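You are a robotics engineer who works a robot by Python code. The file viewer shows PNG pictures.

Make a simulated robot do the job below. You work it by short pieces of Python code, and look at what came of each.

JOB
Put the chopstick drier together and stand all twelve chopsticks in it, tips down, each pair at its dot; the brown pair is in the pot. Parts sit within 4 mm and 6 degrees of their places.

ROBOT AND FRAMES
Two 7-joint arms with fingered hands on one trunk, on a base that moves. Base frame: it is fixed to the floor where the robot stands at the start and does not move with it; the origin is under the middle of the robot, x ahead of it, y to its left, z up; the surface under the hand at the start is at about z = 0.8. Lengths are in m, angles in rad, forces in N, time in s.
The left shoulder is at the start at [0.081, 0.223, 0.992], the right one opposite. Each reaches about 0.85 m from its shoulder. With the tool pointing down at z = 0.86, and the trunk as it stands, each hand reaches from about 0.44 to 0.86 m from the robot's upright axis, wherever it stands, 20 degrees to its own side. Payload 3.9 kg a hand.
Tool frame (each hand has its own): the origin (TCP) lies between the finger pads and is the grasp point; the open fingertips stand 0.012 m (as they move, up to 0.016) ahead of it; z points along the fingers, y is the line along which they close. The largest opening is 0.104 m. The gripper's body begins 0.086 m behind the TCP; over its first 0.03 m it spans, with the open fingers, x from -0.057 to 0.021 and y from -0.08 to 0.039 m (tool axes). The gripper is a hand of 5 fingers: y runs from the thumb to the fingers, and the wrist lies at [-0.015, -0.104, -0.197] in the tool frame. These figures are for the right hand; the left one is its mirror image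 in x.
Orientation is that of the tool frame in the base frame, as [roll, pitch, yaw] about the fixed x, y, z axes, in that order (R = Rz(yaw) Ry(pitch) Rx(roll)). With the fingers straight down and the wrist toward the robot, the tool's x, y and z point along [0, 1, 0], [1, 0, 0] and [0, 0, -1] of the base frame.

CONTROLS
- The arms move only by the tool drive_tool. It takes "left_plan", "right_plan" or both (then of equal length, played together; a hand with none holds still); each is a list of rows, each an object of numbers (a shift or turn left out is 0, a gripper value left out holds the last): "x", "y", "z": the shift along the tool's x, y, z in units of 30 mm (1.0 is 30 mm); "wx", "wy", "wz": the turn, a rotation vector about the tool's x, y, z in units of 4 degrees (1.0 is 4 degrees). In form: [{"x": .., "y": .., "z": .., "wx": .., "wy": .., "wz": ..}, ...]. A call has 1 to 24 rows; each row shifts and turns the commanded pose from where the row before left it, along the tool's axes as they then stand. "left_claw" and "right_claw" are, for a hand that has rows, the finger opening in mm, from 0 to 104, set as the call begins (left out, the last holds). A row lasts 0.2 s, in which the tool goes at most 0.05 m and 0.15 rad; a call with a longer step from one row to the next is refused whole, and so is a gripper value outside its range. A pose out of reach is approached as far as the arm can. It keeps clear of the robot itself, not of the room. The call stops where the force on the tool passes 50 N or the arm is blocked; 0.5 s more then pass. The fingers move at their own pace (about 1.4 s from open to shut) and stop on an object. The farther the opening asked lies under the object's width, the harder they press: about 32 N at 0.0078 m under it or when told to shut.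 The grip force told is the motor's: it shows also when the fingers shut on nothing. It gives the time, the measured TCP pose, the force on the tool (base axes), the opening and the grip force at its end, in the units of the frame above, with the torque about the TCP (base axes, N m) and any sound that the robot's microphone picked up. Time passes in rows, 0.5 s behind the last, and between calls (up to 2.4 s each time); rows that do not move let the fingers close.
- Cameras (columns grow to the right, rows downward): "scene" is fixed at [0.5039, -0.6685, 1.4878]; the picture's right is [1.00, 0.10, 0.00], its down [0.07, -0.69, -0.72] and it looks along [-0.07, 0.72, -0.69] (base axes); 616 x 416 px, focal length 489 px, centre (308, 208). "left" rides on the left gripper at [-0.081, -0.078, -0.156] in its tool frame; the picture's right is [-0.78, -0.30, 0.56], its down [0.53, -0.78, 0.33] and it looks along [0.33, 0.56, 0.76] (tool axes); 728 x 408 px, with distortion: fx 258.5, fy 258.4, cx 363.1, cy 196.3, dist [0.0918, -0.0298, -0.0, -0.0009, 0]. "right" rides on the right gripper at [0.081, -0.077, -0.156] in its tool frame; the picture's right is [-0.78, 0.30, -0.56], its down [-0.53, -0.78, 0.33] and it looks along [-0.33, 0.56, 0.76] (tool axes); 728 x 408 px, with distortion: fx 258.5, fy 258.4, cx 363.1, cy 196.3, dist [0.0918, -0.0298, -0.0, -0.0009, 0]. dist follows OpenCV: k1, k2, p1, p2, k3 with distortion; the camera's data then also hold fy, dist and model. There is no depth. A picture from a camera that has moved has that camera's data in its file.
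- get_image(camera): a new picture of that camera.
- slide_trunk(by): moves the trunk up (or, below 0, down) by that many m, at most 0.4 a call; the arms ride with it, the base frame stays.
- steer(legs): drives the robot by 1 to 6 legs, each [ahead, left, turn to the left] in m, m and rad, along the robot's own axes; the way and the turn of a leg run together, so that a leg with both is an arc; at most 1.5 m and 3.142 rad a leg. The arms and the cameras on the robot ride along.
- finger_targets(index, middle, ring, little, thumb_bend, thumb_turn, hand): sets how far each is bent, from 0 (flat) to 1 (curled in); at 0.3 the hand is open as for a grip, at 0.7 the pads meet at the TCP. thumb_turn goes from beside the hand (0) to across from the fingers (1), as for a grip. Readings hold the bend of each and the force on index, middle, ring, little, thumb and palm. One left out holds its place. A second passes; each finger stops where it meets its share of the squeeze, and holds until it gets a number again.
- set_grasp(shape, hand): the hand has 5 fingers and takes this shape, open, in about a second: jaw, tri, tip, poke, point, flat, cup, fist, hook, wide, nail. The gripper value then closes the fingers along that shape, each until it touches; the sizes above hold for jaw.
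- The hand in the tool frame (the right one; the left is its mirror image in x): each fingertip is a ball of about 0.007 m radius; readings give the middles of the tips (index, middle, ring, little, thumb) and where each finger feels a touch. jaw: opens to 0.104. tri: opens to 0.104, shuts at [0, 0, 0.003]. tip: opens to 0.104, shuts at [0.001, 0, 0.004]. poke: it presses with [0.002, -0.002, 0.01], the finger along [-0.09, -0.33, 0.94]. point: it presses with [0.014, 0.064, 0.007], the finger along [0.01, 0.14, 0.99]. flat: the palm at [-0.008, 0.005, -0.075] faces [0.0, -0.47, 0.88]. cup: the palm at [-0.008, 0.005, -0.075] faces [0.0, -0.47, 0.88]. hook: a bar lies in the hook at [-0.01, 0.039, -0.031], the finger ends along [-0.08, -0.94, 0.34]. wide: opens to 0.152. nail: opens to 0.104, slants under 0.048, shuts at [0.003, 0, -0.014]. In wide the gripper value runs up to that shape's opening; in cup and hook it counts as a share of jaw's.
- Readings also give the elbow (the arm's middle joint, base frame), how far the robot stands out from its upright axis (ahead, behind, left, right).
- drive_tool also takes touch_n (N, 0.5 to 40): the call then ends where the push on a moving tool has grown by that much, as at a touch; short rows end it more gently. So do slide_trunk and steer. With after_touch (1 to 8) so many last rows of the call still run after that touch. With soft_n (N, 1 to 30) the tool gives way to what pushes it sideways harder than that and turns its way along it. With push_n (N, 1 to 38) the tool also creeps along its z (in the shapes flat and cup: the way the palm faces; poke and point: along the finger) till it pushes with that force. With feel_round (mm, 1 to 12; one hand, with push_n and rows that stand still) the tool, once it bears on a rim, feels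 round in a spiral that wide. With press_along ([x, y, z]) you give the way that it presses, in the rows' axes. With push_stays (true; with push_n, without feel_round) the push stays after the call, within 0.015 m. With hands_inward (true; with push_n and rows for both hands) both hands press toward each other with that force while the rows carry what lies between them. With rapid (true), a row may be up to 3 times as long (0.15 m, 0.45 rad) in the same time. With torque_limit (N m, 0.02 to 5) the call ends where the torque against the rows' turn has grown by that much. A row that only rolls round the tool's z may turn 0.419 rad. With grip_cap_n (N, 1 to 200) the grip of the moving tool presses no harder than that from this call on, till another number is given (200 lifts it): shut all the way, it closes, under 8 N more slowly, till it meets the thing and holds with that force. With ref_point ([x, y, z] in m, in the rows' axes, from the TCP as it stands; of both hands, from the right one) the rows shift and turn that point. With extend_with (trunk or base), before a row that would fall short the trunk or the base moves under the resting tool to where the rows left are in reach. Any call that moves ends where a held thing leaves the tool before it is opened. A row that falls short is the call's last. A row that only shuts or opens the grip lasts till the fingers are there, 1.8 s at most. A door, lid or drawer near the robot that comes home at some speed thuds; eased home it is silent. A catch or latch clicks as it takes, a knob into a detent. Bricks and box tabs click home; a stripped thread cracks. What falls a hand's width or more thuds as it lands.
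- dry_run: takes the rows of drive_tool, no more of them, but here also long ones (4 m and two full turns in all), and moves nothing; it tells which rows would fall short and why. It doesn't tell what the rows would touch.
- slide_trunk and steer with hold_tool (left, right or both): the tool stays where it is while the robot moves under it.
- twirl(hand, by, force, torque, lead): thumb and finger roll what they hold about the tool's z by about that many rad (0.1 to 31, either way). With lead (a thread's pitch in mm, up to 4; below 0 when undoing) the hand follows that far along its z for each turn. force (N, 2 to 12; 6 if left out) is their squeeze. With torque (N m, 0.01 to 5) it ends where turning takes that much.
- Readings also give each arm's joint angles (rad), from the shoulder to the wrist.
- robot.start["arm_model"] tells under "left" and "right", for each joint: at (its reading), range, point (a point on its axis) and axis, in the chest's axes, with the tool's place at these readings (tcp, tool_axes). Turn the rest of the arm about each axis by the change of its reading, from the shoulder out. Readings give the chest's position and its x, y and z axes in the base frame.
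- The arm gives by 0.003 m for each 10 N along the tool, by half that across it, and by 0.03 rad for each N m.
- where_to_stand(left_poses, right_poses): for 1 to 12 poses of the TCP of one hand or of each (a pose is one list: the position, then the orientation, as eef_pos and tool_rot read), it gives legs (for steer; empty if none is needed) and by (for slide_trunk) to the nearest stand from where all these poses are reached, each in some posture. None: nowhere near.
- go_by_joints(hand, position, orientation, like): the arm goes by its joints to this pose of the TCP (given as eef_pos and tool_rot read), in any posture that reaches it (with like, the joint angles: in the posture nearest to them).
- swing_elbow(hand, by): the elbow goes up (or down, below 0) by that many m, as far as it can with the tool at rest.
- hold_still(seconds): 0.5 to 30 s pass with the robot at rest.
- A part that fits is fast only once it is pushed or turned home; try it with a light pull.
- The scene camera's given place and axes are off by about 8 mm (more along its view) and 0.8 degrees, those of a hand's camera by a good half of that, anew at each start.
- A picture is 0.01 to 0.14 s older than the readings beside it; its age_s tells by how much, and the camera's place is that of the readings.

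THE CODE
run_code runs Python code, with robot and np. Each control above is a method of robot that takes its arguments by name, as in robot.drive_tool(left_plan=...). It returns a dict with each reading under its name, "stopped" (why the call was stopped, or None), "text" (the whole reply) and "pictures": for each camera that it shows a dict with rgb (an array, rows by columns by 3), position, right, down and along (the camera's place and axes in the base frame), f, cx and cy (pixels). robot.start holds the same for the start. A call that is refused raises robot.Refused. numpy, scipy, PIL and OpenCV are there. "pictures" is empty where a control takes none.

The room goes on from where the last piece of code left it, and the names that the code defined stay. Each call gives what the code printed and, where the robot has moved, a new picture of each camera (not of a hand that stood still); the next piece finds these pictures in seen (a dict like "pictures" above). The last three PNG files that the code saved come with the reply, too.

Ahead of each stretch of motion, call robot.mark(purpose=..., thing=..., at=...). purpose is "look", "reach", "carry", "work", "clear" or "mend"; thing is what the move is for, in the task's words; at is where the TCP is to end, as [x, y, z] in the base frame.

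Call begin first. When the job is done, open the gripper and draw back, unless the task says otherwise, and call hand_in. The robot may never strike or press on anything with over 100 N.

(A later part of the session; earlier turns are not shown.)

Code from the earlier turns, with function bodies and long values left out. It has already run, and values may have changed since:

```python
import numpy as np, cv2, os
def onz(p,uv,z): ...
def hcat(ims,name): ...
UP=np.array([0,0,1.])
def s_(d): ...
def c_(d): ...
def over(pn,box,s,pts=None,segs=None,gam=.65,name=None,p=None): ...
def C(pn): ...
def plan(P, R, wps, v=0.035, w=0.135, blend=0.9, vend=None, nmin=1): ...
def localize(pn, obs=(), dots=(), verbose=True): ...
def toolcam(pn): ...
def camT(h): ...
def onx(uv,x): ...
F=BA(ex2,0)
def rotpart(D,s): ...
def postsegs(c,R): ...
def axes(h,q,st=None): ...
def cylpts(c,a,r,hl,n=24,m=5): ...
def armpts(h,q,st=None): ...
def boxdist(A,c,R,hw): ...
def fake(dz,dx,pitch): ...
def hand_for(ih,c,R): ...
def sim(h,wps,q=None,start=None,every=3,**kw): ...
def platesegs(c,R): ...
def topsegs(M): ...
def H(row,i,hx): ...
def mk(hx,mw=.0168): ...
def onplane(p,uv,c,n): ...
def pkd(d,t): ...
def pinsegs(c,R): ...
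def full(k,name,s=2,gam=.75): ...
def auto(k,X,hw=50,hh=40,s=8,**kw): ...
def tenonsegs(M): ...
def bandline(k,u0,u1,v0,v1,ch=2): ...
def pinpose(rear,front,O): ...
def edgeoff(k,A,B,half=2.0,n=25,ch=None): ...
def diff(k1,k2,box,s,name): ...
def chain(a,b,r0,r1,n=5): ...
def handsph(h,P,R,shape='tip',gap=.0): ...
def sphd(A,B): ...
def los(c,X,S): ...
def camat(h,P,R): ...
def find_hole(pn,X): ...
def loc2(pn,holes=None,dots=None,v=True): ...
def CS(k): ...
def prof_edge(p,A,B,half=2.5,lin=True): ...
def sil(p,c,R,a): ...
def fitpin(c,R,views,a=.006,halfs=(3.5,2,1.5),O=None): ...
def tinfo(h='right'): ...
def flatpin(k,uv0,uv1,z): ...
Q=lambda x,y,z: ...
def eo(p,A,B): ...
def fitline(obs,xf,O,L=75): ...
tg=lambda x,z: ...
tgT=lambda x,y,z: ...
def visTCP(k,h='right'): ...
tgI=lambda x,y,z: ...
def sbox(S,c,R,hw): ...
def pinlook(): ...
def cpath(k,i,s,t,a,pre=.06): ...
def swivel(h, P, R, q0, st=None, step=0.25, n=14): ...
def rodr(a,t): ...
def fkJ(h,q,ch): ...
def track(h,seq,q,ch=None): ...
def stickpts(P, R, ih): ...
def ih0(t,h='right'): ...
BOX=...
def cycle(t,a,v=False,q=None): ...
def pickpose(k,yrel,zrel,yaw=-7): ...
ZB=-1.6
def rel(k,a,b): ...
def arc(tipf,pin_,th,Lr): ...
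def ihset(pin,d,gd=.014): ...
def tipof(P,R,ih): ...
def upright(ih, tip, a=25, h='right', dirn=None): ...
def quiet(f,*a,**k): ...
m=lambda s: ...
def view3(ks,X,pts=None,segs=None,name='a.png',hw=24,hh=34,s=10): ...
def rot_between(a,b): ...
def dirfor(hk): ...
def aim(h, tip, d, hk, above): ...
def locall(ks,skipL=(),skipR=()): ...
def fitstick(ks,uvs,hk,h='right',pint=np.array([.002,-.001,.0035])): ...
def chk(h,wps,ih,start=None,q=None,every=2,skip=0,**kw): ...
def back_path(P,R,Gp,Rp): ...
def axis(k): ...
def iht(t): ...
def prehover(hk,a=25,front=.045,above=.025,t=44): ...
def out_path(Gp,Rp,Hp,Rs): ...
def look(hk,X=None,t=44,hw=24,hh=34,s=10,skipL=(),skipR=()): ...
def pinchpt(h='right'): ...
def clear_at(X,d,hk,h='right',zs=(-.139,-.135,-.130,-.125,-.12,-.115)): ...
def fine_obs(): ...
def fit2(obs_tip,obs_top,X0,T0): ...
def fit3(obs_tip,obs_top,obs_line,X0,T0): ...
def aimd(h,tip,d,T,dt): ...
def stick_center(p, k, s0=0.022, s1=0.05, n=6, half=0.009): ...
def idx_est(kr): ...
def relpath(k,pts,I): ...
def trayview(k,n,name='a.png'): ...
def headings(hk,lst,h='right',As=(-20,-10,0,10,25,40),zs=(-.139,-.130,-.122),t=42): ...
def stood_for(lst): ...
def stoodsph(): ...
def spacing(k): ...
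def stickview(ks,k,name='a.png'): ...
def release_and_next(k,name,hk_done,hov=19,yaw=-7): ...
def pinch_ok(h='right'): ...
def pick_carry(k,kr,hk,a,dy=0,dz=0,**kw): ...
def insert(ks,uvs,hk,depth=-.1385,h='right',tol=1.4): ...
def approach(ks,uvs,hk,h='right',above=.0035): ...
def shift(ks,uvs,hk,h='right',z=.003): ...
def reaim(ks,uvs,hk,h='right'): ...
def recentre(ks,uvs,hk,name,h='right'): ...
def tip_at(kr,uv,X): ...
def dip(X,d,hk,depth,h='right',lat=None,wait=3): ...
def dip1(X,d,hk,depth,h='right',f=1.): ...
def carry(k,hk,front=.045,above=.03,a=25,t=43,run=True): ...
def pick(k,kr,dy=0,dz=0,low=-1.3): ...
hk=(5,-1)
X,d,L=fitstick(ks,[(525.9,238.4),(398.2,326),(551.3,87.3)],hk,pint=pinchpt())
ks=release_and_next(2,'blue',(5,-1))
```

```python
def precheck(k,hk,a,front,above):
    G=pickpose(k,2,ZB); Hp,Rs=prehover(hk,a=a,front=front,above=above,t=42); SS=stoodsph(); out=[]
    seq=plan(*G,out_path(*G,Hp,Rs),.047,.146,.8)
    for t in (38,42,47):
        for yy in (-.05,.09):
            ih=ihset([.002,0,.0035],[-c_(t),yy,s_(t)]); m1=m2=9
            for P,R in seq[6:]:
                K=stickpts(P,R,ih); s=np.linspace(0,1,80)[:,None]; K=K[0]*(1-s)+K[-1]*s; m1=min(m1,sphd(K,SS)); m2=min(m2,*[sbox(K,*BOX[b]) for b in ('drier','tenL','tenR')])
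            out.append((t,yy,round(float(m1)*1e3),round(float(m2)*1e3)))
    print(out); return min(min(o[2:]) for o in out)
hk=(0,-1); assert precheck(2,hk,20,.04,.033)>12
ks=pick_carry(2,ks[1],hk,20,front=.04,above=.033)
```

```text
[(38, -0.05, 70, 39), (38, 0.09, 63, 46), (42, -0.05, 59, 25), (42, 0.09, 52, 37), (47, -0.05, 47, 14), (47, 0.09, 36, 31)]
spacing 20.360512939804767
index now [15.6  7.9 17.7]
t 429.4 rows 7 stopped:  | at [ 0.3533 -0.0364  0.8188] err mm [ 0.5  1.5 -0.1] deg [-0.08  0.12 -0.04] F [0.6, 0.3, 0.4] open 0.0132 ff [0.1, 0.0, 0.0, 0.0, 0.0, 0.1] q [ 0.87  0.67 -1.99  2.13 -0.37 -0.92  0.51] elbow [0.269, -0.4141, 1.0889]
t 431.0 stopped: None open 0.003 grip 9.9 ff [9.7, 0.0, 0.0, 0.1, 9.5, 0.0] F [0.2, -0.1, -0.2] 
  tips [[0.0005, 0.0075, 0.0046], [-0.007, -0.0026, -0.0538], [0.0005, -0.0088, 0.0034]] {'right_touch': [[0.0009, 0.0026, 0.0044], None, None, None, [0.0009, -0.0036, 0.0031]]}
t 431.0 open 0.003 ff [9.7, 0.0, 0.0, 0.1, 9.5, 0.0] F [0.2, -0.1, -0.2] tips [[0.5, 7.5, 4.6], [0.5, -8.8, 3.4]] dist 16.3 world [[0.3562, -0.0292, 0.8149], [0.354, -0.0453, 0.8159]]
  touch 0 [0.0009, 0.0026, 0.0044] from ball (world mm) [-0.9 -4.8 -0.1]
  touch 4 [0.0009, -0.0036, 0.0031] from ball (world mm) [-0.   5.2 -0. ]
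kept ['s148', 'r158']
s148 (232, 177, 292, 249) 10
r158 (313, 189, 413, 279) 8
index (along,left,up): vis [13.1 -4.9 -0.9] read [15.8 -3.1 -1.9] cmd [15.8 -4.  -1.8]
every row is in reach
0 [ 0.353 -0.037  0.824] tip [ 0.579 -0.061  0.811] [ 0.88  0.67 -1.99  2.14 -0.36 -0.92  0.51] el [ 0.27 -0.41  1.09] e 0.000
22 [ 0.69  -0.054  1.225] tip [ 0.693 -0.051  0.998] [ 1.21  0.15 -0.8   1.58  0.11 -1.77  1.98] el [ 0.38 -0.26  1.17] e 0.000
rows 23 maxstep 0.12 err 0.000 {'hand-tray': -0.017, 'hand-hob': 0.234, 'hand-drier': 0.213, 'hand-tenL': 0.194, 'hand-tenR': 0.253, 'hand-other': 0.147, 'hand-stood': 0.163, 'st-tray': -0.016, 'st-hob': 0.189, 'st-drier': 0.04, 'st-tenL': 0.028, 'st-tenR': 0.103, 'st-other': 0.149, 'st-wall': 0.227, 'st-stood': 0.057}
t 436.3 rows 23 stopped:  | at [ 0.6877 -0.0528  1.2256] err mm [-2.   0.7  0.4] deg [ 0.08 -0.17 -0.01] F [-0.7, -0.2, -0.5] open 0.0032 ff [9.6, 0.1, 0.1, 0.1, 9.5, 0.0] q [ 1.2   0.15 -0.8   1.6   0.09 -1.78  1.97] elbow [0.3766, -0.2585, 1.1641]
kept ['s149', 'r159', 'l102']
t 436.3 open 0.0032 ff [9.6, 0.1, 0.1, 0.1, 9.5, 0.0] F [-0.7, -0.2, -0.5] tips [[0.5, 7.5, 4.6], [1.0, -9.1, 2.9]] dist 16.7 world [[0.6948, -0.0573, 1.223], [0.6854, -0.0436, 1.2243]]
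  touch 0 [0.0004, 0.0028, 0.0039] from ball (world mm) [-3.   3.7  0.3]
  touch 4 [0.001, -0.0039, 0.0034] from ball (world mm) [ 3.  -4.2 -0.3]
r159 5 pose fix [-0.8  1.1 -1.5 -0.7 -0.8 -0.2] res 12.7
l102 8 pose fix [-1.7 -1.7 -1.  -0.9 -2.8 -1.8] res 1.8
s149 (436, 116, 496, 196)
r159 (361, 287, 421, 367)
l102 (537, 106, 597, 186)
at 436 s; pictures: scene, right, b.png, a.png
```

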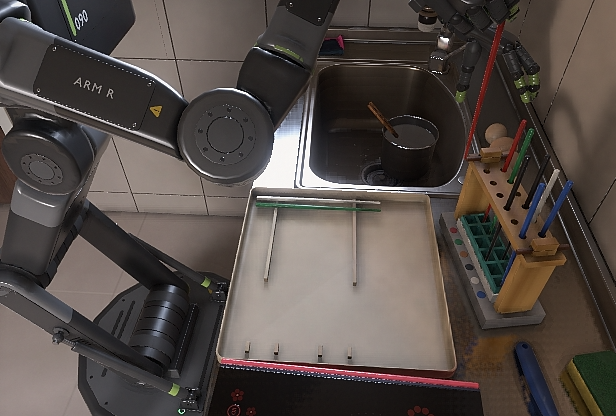

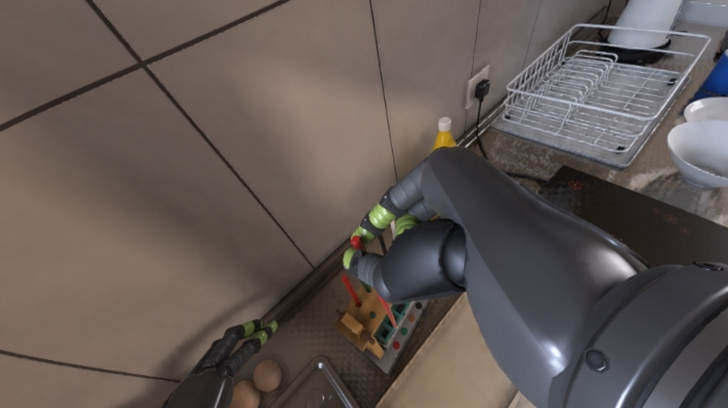

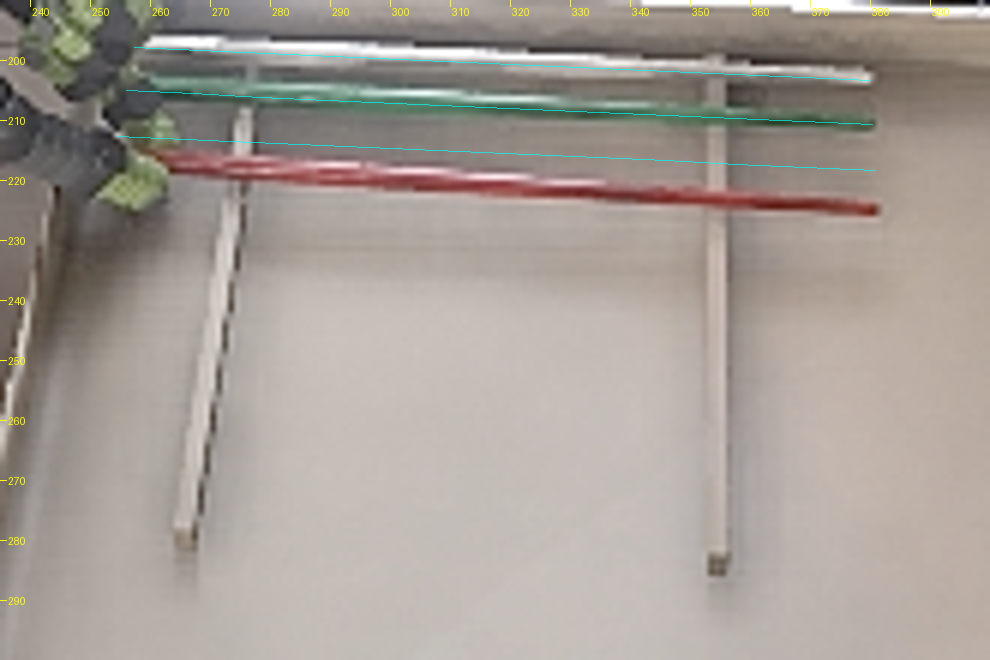

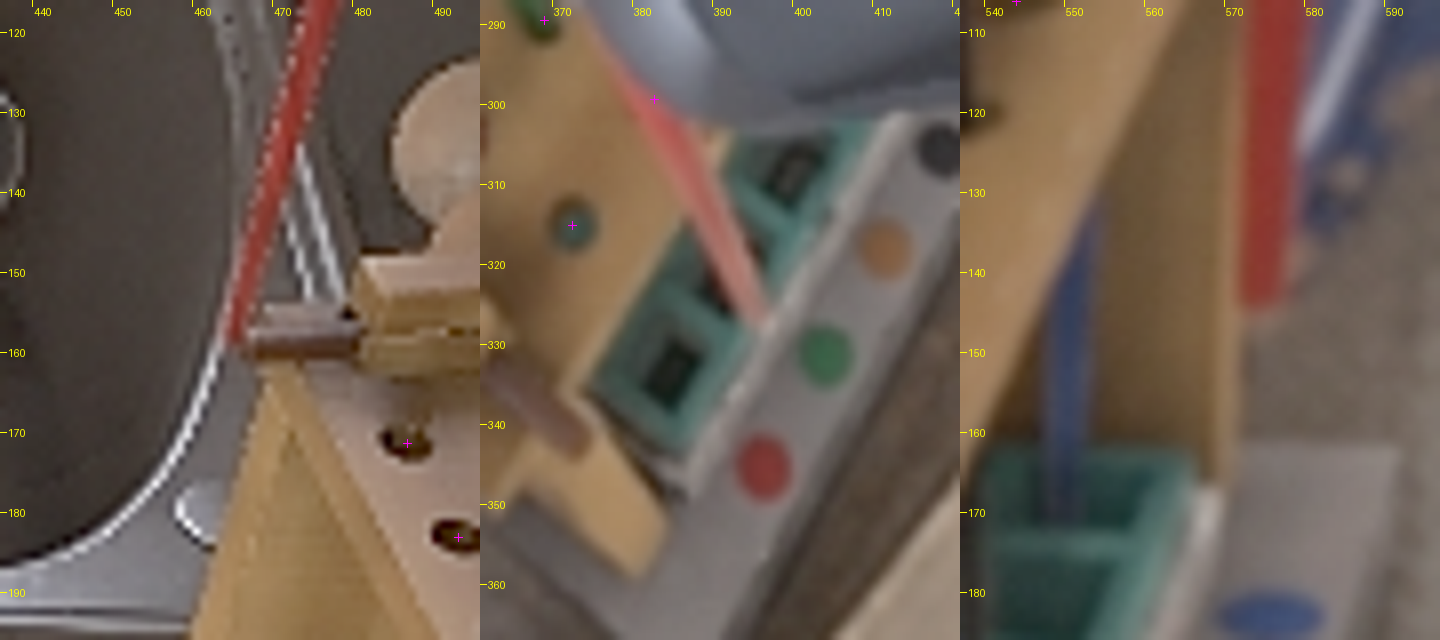

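```python
ks=approach(ks,[(465,158.7),(396.3,327.3),(574.7,144.6)],hk)
```

```text
tip [-44.6  -2.3  31.9] res [-0.1  0.1 -0.8 -0.4  0.4  0.1] pin [-43.5   0.9 260.4] L 0.2286 in hand [-0.75   0.004  0.662] t 41.5
t 438.1 rows 7 stopped:  | at [ 0.7292 -0.0468  1.1988] err mm [-0.1 -0.8  1.9] deg [-0.32  0.08  0.13] F [-1.1, 0.0, -0.4] open 0.0032 ff [9.6, 0.0, 0.1, 0.0, 9.5, 0.1] q [ 1.19  0.11 -0.8   1.43  0.06 -1.61  1.98] elbow [0.3763, -0.2448, 1.1609]
kept ['s150', 'r160', 'l103']
t 438.1 open 0.0032 ff [9.6, 0.0, 0.1, 0.0, 9.5, 0.1] F [-1.1, 0.0, -0.4] tips [[0.5, 7.5, 4.6], [1.0, -9.1, 2.9]] dist 16.7 world [[0.7364, -0.0512, 1.1962], [0.7269, -0.0376, 1.1976]]
  touch 0 [0.0014, 0.0027, 0.0048] from ball (world mm) [-1.9  4.5  0.5]
  touch 4 [0.0017, -0.0046, 0.0029] from ball (world mm) [ 2.7 -3.6  0.6]
r160 7 pose fix [ 0.9  1.8  0.4 -1.7  1.2 -0.2] res 5.3
l103 7 pose fix [-1.7 -1.6 -0.4 -0.1 -1.7 -2. ] res 7.6
s150 (473, 151, 501, 187)
r160 (381, 310, 409, 346)
l103 (493, 154, 521, 190)
at 438 s; pictures: scene, right, a.png
```

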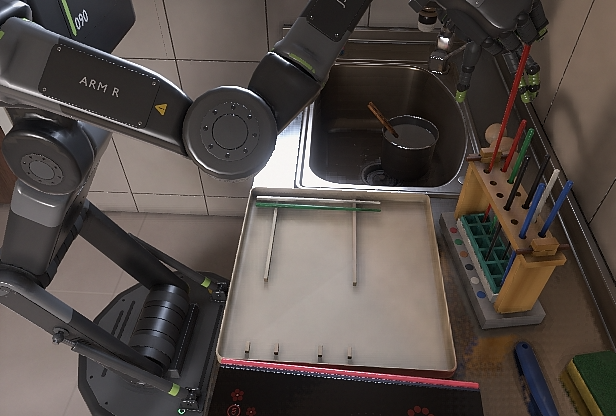

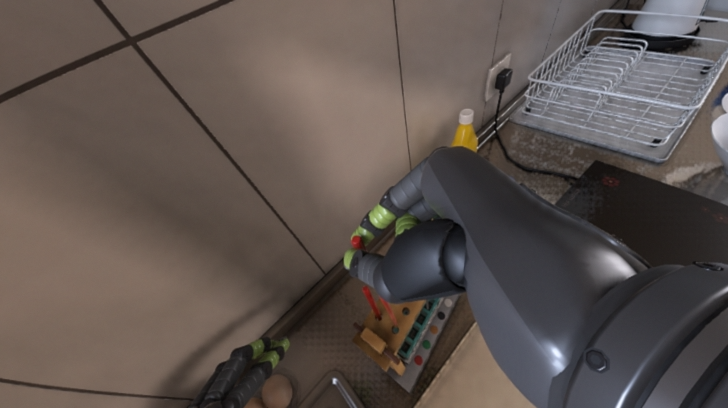

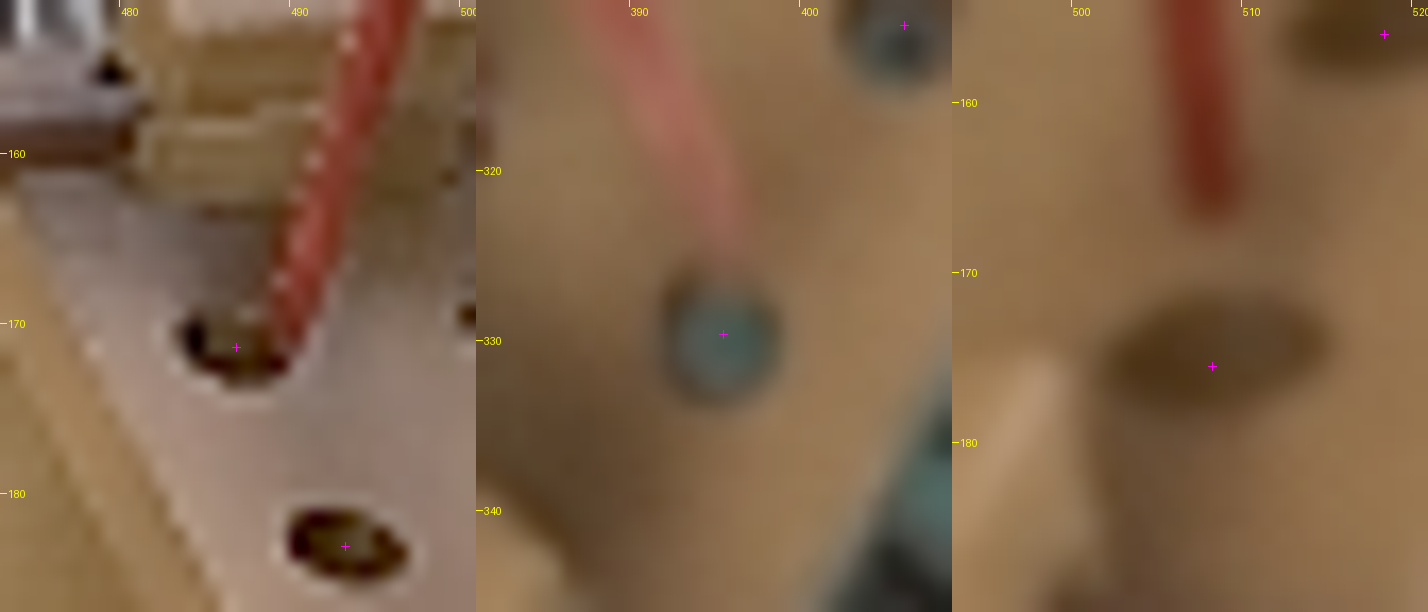

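```python
X,d,L=fitstick(ks,[(489.3,171.6),(396,326),(508.3,166.3)],hk,pint=pinchpt())
ks=dip1(X,d,hk,-.137,f=.95)
```

```text
tip [ 0.7 -4.8  6. ] res [ 0.1 -1.   0.4 -1.1  0.2  0.8] pin [ -0.4  -0.9 233.2] L 0.2273 in hand [-0.752  0.014  0.659] t 41.2
t 439.8 rows 6 stopped:  | at [ 0.7272 -0.0408  1.1846] err mm [-0.5  1.2  0.9] deg [-0.01  0.03  0.08] F [0.3, 0.4, 0.0] open 0.0032 ff [9.5, 0.0, 0.0, 0.1, 9.5, 0.1] q [ 1.17  0.12 -0.83  1.44  0.05 -1.6   2.01] elbow [0.378, -0.245, 1.1525]
t 442.2 rows 10 stopped:  | at [ 0.7292 -0.0457  1.0556] err mm [ 0.7 -0.1  0.9] deg [-0.26 -0.1   0.05] F [0.5, -0.6, 0.2] open 0.0032 ff [9.5, 0.0, 0.0, 0.1, 9.6, 0.0] q [ 0.95  0.16 -0.91  1.4  -0.07 -1.39  2.16] elbow [0.3415, -0.2609, 1.0891]
kept ['s151', 'r161', 'l104']
t 442.2 open 0.0032 ff [9.5, 0.0, 0.0, 0.1, 9.6, 0.0] F [0.5, -0.6, 0.2] tips [[0.5, 7.5, 4.6], [-0.2, -9.3, 3.5]] dist 16.9 world [[0.7364, -0.0501, 1.053], [0.7265, -0.0364, 1.0532]]
  touch 0 [0.0007, 0.0029, 0.0042] from ball (world mm) [-2.6  3.8  0.4]
  touch 4 [-0.0005, -0.0044, 0.0028] from ball (world mm) [ 1.9 -4.6  0.2]
at 442 s; pictures: scene, right, a.png
```

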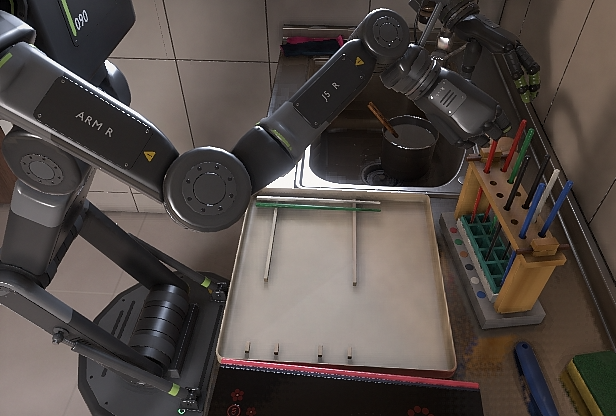

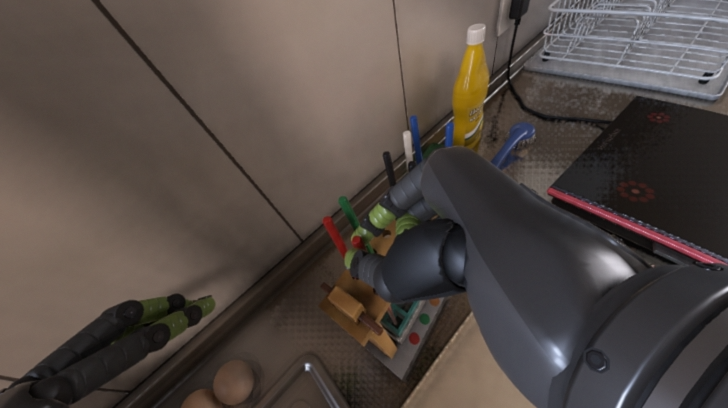

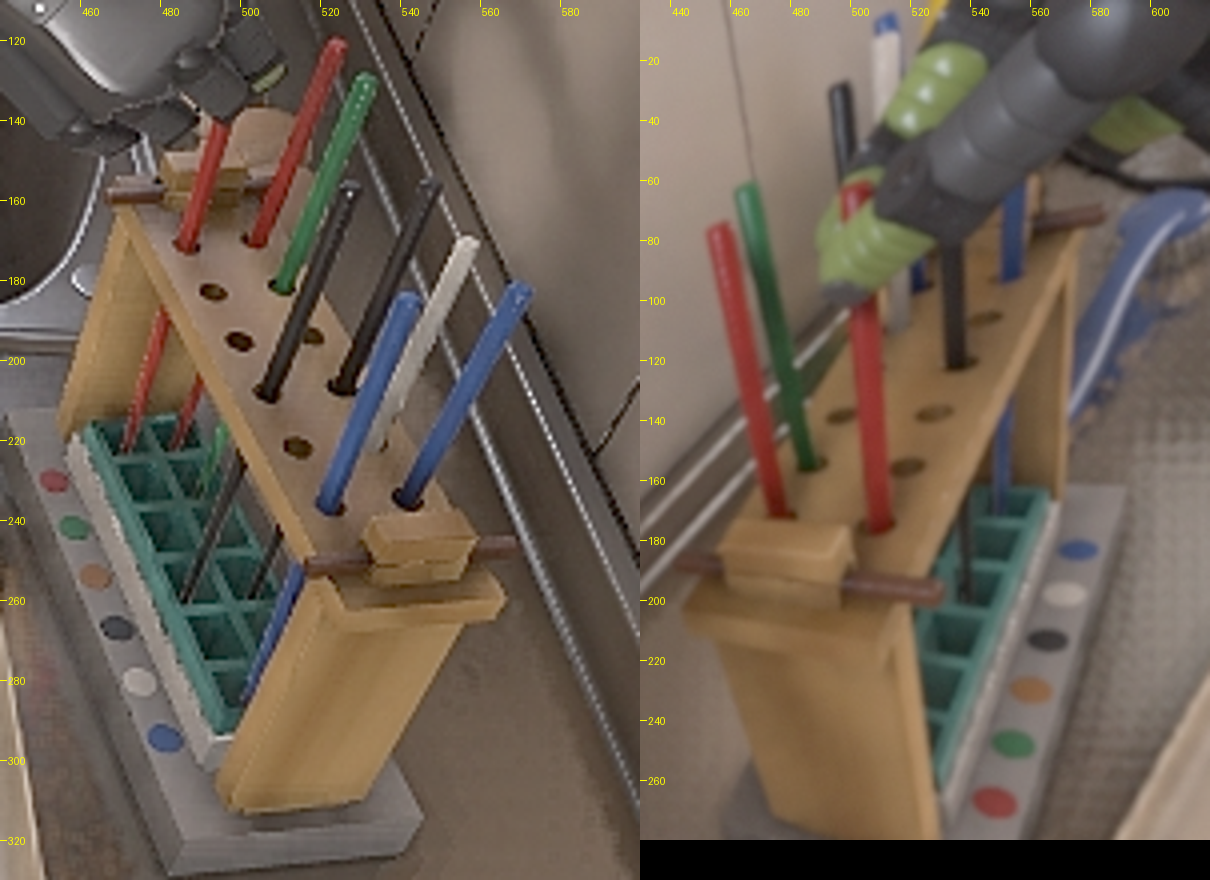

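```python
pts={f'{q}{j}':F[f'{q}{j}'] for q in('end','tip') for j in range(2)}
a=over('s85',(240,180,300,225),14,pts=pts); b=over('r157',(315,140,400,240),7,pts=pts); hcat([a,b],'a.png'); print(BOX['tray'])
```

```text
(array([ 0.503 , -0.14  ,  0.8165]), array([[ 0.9994, -0.0349,  0.    ],
       [ 0.0349,  0.9994,  0.    ],
       [ 0.    ,  0.    ,  1.    ]]), array([0.175 , 0.188 , 0.0125]))
at 442 s; pictures: a.png
```

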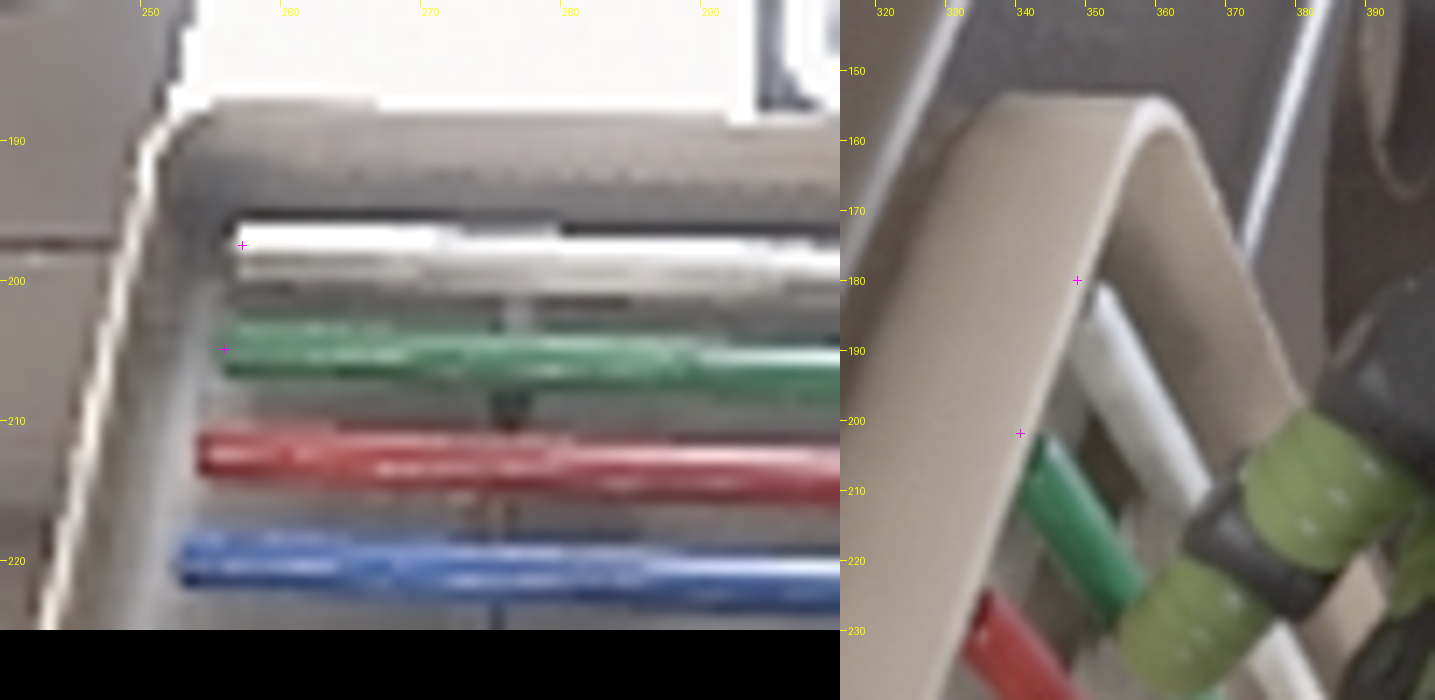

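```python
rim=[onz(C('s85'),np.array(uv,float),.829) for uv in [(243.5,223),(247,206),(250.3,192),(252,188.6),(255,187),(262,186.8),(290,188)]]
print(np.round(rim,4)); RIM=np.array([np.r_[a*(1-s)+b*s-UP*z,.0015] for a,b in zip(rim[:-1],rim[1:]) for s in np.linspace(0,1,14) for z in (.0015,.006)])
for k in (2,1,0):
    for yrel,z in ((9,7.8),(1,7),(2,-1.3),(8,-1.3),(11,-1.3)):
        P_,R_=pickpose(k,yrel,z+ZB); S=handsph('right',P_,R_,gap=.014); dd=np.linalg.norm(S[:,None,:3]-RIM[None,:,:3],axis=2)-S[:,None,3]-.0015; i=np.unravel_index(dd.argmin(),dd.shape)
        print(k,yrel,z,round(dd.min()*1e3,1),i[0],RIM[i[1],:3].round(3),end=' | ')
    print()
```

```text
[[ 0.3277 -0.0663  0.829 ]
 [ 0.326  -0.0223  0.829 ]
 [ 0.3253  0.0165  0.829 ]
 [ 0.3269  0.0264  0.829 ]
 [ 0.3319  0.0316  0.829 ]
 [ 0.3455  0.0335  0.829 ]
 [ 0.4008  0.0354  0.829 ]]
2 9 7.8 5.3 11 [ 0.327 -0.056  0.827] | 2 1 7 4.8 11 [ 0.328 -0.063  0.828] | 2 2 -1.3 -1.9 12 [ 0.328 -0.066  0.828] | 2 8 -1.3 -2.0 12 [ 0.328 -0.063  0.828] | 2 11 -1.3 -2.0 12 [ 0.327 -0.06   0.828] | 
1 9 7.8 5.3 11 [ 0.327 -0.036  0.828] | 1 1 7 4.8 11 [ 0.327 -0.043  0.828] | 1 2 -1.3 -1.9 12 [ 0.327 -0.046  0.828] | 1 8 -1.3 -1.9 12 [ 0.327 -0.043  0.828] | 1 11 -1.3 -2.0 12 [ 0.327 -0.039  0.828] | 
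0 9 7.8 -5.5 20 [0.35  0.034 0.828] | 0 1 7 -0.8 21 [0.342 0.033 0.828] | 0 2 -1.3 -5.5 22 [0.338 0.032 0.828] | 0 8 -1.3 -8.3 21 [0.343 0.033 0.828] | 0 11 -1.3 -6.5 20 [0.35  0.034 0.823] |
at 442 s; pictures: none, as the robot has not moved
```

```python
ks=release_and_next(1,'red',(0,-1))
```

```text
t 444.0 stopped: None open 0.0134 grip 0.1 ff [0.0, 0.1, 0.1, 0.0, 0.0, 0.0] F [0.1, 0.0, 0.1] 
  tips [[-0.0004, 0.0154, 0.0039], [-0.0099, -0.0044, -0.0493], [-0.0001, -0.0148, 0.0024]] {}
0 [ 0.726 -0.047  1.063] tip None [ 0.96  0.16 -0.9   1.41 -0.06 -1.4   2.15] el [ 0.34 -0.26  1.09] e 0.000
22 [ 0.353 -0.012  0.838] tip None [ 0.95  0.57 -2.04  2.16 -0.31 -1.02  0.55] el [ 0.3  -0.38  1.1 ] e 0.000
rows 23 maxstep 0.15 err 0.000 {'hand-tray': -0.003, 'hand-hob': 0.261, 'hand-drier': 0.081, 'hand-tenL': 0.068, 'hand-tenR': 0.121, 'hand-other': 0.115, 'hand-stood': 0.013}
t 449.3 rows 23 stopped:  | at [ 0.3522 -0.0092  0.8348] err mm [-0.3  2.4 -3.4] deg [-0.04 -0.16 -0.15] F [0.6, 0.7, 0.8] open 0.0134 ff [0.0, 0.1, 0.0, 0.0, 0.0, 0.0] q [ 0.96  0.56 -2.05  2.15 -0.31 -1.03  0.56] elbow [0.2976, -0.3821, 1.0923]
kept ['s152', 'r162', 'l105']
t 449.3 open 0.0134 ff [0.0, 0.1, 0.0, 0.0, 0.0, 0.0] F [0.6, 0.7, 0.8] tips [[-0.4, 15.4, 3.9], [-0.1, -14.8, 2.4]] dist 30.2 world [[0.3564, 0.0059, 0.8321], [0.3525, -0.0241, 0.833]]
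s152 (234, 169, 294, 241) 10
r162 (290, 194, 390, 284) 8
index (along,left,up): vis [15.9 10.6 16.4] read [17.2 11.6 15.3] cmd [17.4 10.2 17.3]
l105 8 pose fix [-1.2 -0.9 -0.8 -2.  -2.8 -1. ] res 3.4
at 449 s; pictures: scene, right, a.png, b.png
```

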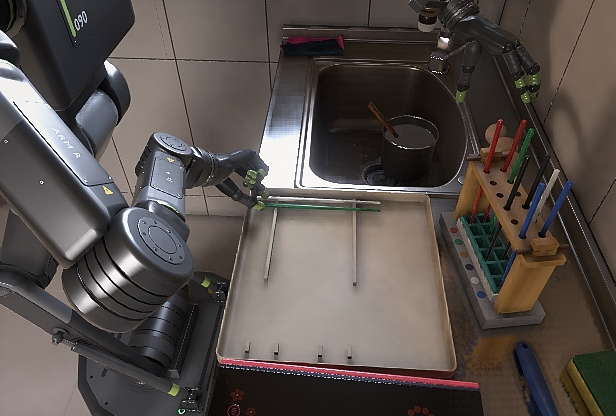

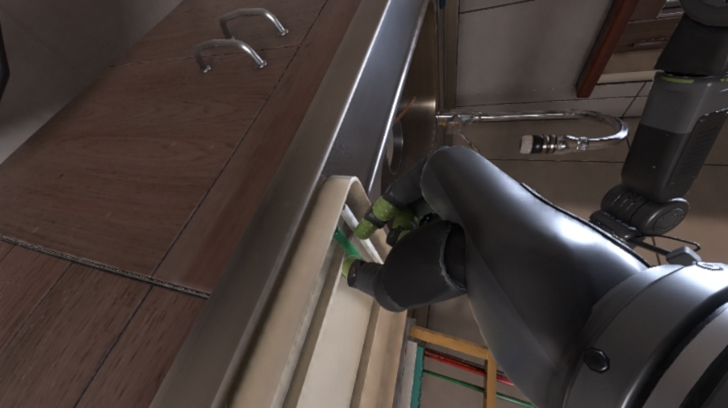

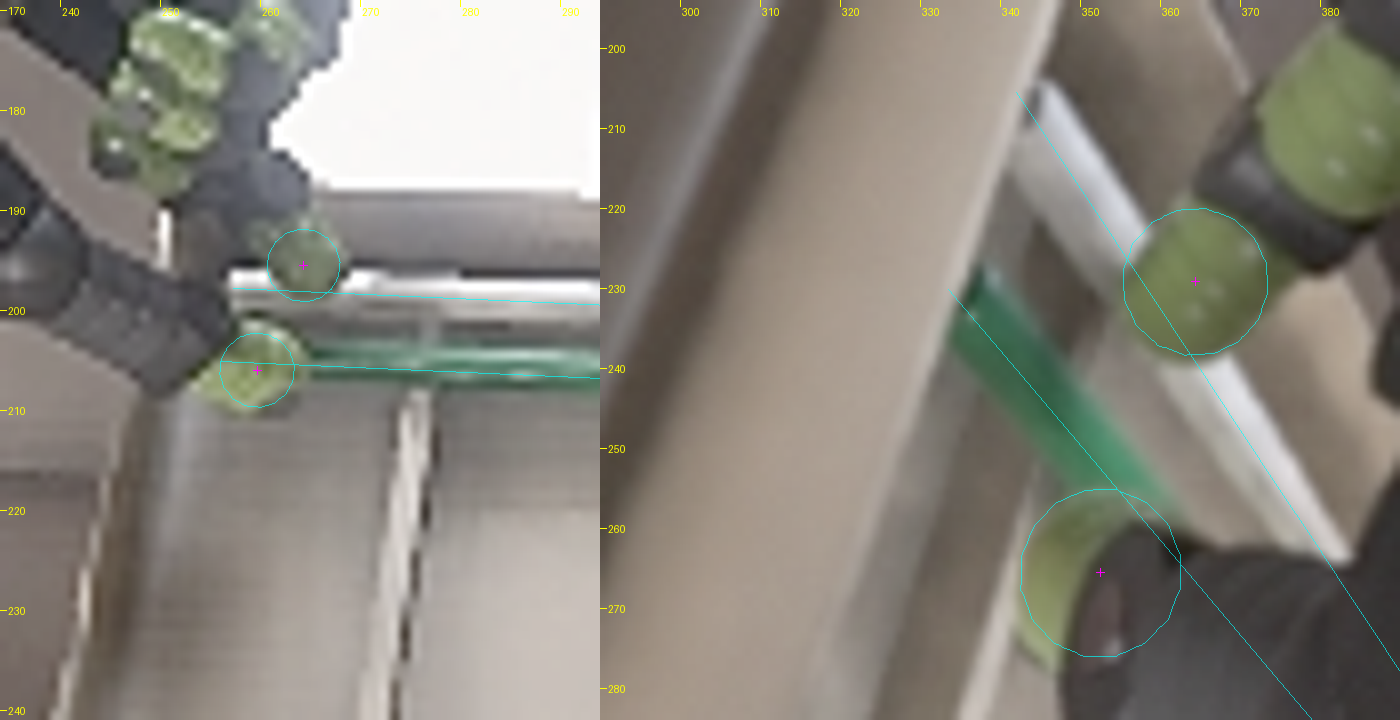

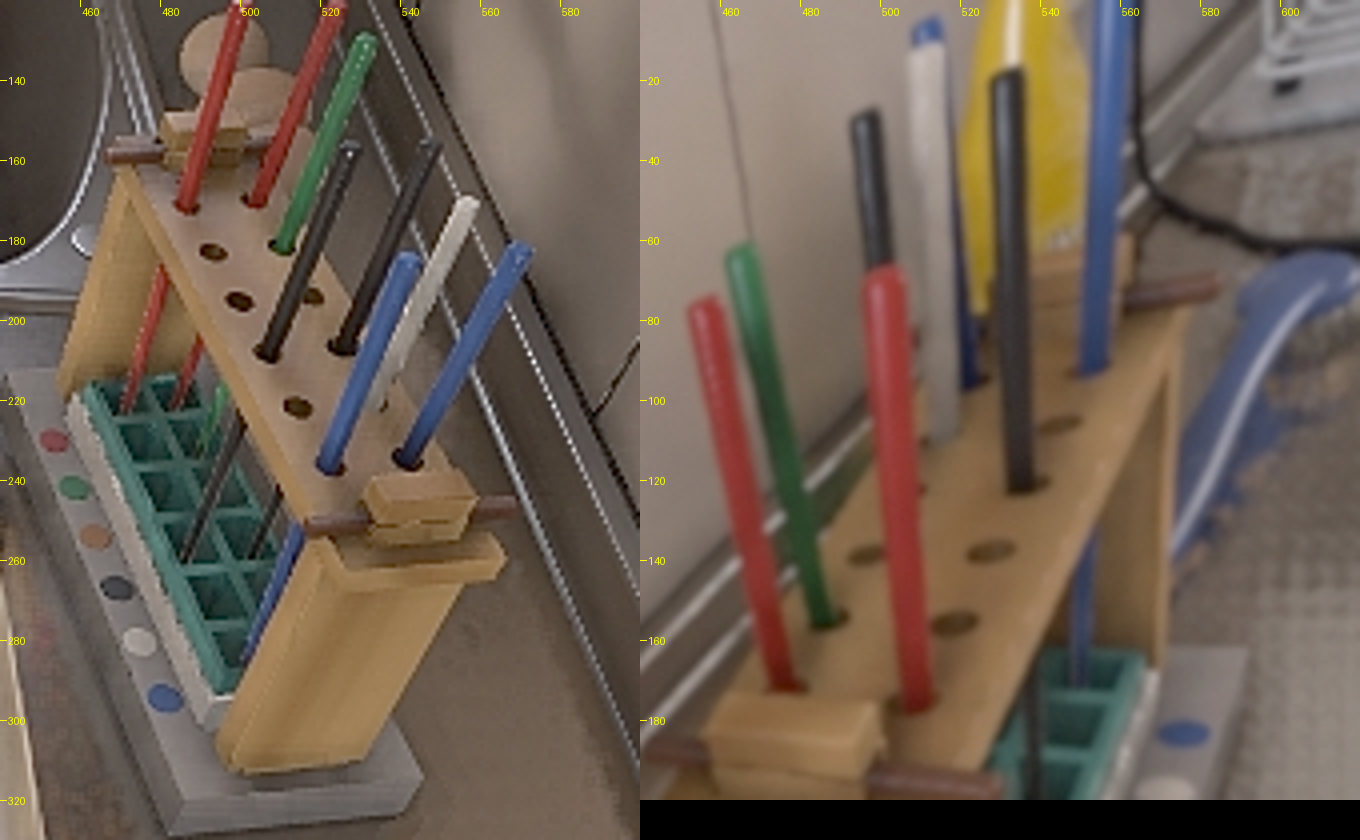

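```python
hk=(1,-1); assert precheck(1,hk,35,.045,.03)>12
ks=pick_carry(1,ks[1],hk,35,front=.045,above=.03,dy=.5)
```

```text
[(38, -0.05, 54, 55), (38, 0.09, 45, 42), (42, -0.05, 43, 45), (42, 0.09, 41, 34), (47, -0.05, 28, 33), (47, 0.09, 31, 28)]
spacing 20.39494157495671
index now [15.6 10.9 15.6]
t 450.8 rows 6 stopped:  | at [ 0.3531 -0.0176  0.819 ] err mm [ 1.   1.7 -0.9] deg [ 0.07 -0.11 -0.18] F [0.2, -0.4, -0.4] open 0.0134 ff [0.1, 0.0, 0.0, 0.1, 0.1, 0.0] q [ 0.92  0.58 -2.05  2.12 -0.36 -0.99  0.58] elbow [0.2906, -0.389, 1.0872]
t 452.7 stopped: None open 0.0051 grip 10.0 ff [8.4, 0.0, 0.0, 0.0, 8.3, 0.0] F [0.4, -0.5, -0.4] 
  tips [[0.0004, 0.0081, 0.0038], [-0.0083, -0.0027, -0.0566], [0.0004, -0.0089, 0.002]] {'right_touch': [[0.0009, 0.0034, 0.0043], None, None, None, [0.0015, -0.0039, 0.0014]]}
t 452.7 open 0.0051 ff [8.4, 0.0, 0.0, 0.0, 8.3, 0.0] F [0.4, -0.5, -0.4] tips [[0.4, 8.1, 3.8], [0.4, -8.9, 2.0]] dist 17.1 world [[0.3555, -0.0095, 0.8154], [0.3528, -0.0264, 0.8168]]
  touch 0 [0.0009, 0.0034, 0.0043] from ball (world mm) [-0.5 -4.7 -0.7]
  touch 4 [0.0015, -0.0039, 0.0014] from ball (world mm) [-0.8  5.1 -0.2]
kept ['s153', 'r163']
s153 (234, 169, 294, 241) 10
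r163 (315, 186, 415, 276) 8
index (along,left,up): vis [14.  -6.2 -1.3] read [15.8 -3.8 -1.4] cmd [15.6 -5.  -0.4]
every row is in reach
0 [ 0.353 -0.019  0.824] tip [ 0.578 -0.043  0.813] [ 0.93  0.59 -2.05  2.12 -0.35 -0.98  0.57] el [ 0.29 -0.39  1.09] e 0.000
21 [ 0.691 -0.083  1.222] tip [ 0.693 -0.079  0.995] [ 1.31  0.45 -0.97  1.66  0.51 -1.46  1.95] el [ 0.36 -0.35  1.2 ] e 0.000
rows 22 maxstep 0.10 err 0.000 {'hand-tray': -0.016, 'hand-hob': 0.249, 'hand-drier': 0.213, 'hand-tenL': 0.194, 'hand-tenR': 0.234, 'hand-other': 0.158, 'hand-stood': 0.153, 'st-tray': -0.015, 'st-hob': 0.197, 'st-drier': 0.041, 'st-tenL': 0.053, 'st-tenR': 0.103, 'st-other': 0.159, 'st-wall': 0.227, 'st-stood': 0.043}
t 457.5 rows 22 stopped:  | at [ 0.6907 -0.0837  1.2212] err mm [-0.4 -1.1 -1. ] deg [ 0.   -0.19  0.28] F [0.5, -0.4, -0.4] open 0.005 ff [8.3, 0.0, 0.0, 0.0, 8.3, 0.0] q [ 1.32  0.46 -0.97  1.68  0.52 -1.47  1.97] elbow [0.3643, -0.3562, 1.2027]
kept ['s154', 'r164', 'l106']
t 457.5 open 0.005 ff [8.3, 0.0, 0.0, 0.0, 8.3, 0.0] F [0.5, -0.4, -0.4] tips [[0.6, 6.9, 3.9], [0.4, -8.9, 2.0]] dist 15.9 world [[0.698, -0.0861, 1.2191], [0.6854, -0.0763, 1.2201]]
  touch 0 [-0.0005, 0.0035, 0.0039] from ball (world mm) [-3.   1.8 -0.9]
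  touch 4 [0.001, -0.0039, 0.0022] from ball (world mm) [ 4.  -3.   0.4]
r164 5 pose fix [ 0.7  1.4  0.5 -1.   0.5 -0.2] res 2.1
l106 7 pose fix [-2.4 -0.1 -1.3 -1.7 -2.5 -1.3] res 1.4
s154 (440, 131, 500, 211)
r164 (362, 287, 422, 367)
l106 (554, 86, 614, 166)
at 458 s; pictures: scene, right, b.png, a.png
```

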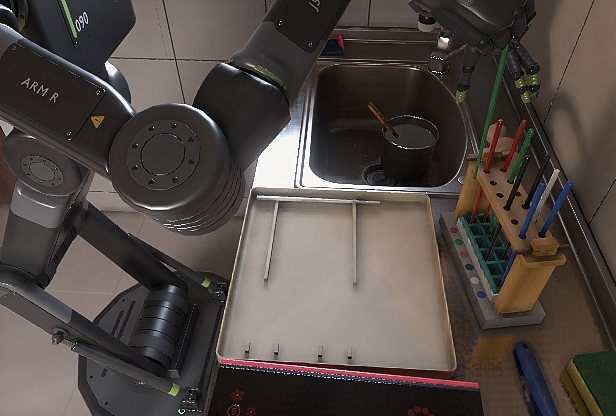

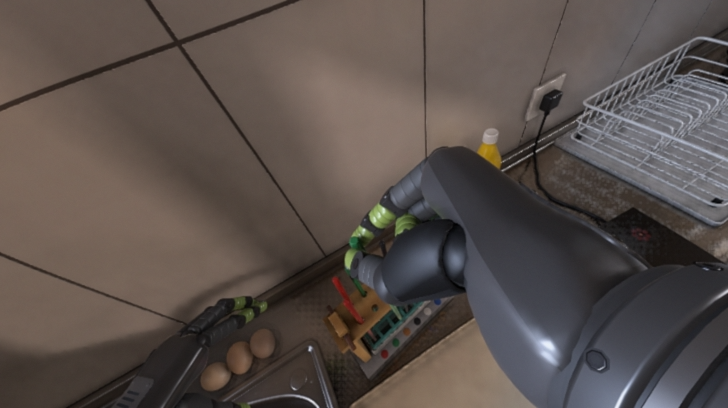

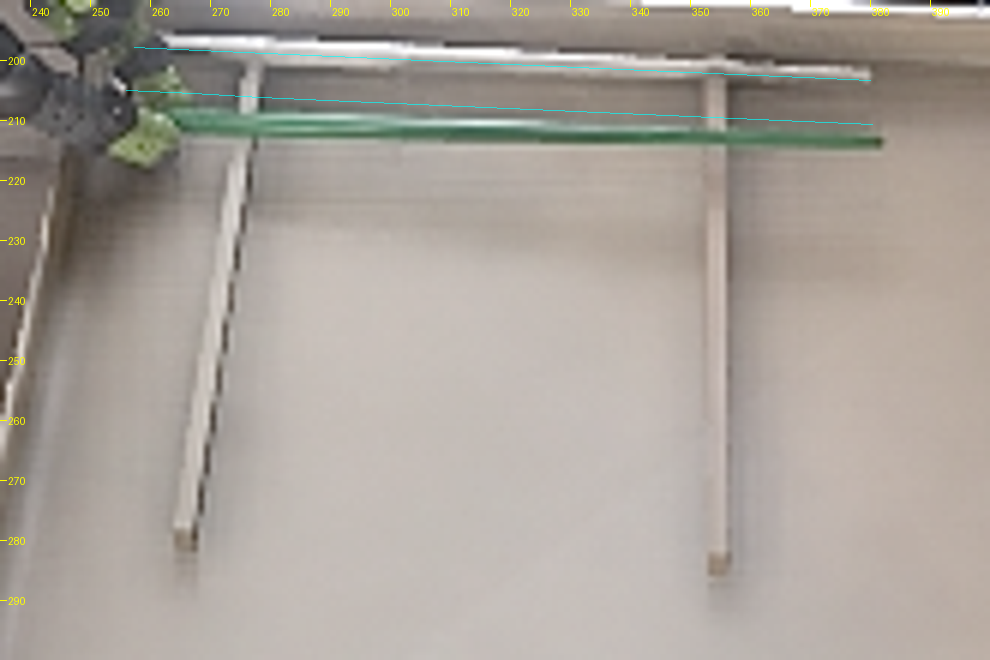

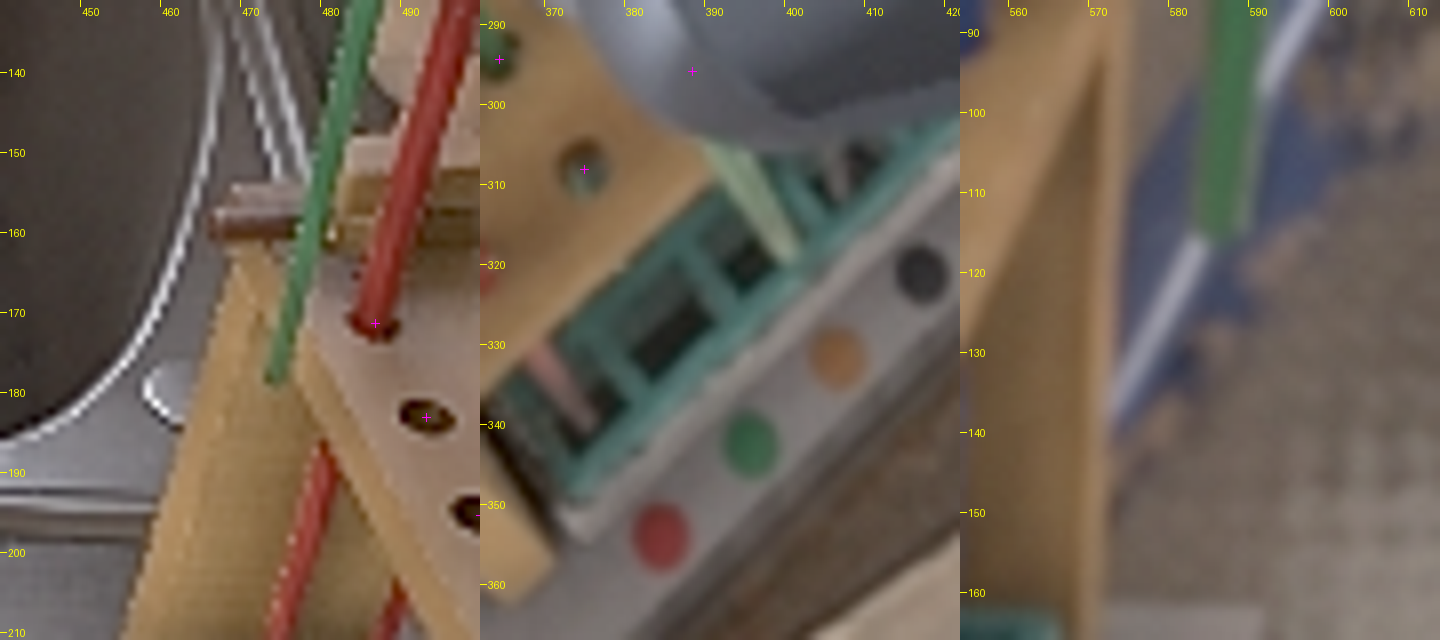

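```python
ks=approach(ks,[(474.2,178.6),(400.8,319.2),(586.5,115.7)],hk)
```

```text
tip [-43.6 -16.8  28.4] res [ 0.1 -0.  -0.4 -0.4  0.3  0.2] pin [-47.5  -1.2 256.8] L 0.2290 in hand [-0.759  0.055  0.648] t 40.4
t 459.8 rows 7 stopped:  | at [ 0.7341 -0.0736  1.1969] err mm [-0.8 -0.6 -0.4] deg [-0.13  0.13  0.07] F [-0.3, 1.0, 0.0] open 0.005 ff [8.3, 0.1, 0.1, 0.0, 8.3, 0.1] q [ 1.29  0.39 -0.96  1.48  0.5  -1.33  1.93] elbow [0.3687, -0.3315, 1.191]
kept ['s155', 'r165', 'l107']
t 459.8 open 0.005 ff [8.3, 0.1, 0.1, 0.0, 8.3, 0.1] F [-0.3, 1.0, 0.0] tips [[0.6, 6.9, 3.9], [0.4, -8.9, 2.0]] dist 15.9 world [[0.7413, -0.0758, 1.1945], [0.7288, -0.0662, 1.1964]]
  touch 0 [0.0008, 0.0029, 0.0038] from ball (world mm) [-2.9  2.8  0.4]
  touch 4 [0.0014, -0.0033, 0.0024] from ball (world mm) [ 4.7 -3.2  0.2]
r165 6 pose fix [-0.1  1.4  0.3 -1.3 -0.1 -0.2] res 3.6
l107 6 pose fix [-1.6  0.7 -1.7 -1.8 -2.4 -0.5] res 1.6
s155 (480, 163, 508, 199)
r165 (385, 300, 413, 336)
l107 (504, 135, 532, 171)
at 460 s; pictures: scene, right, a.png
```

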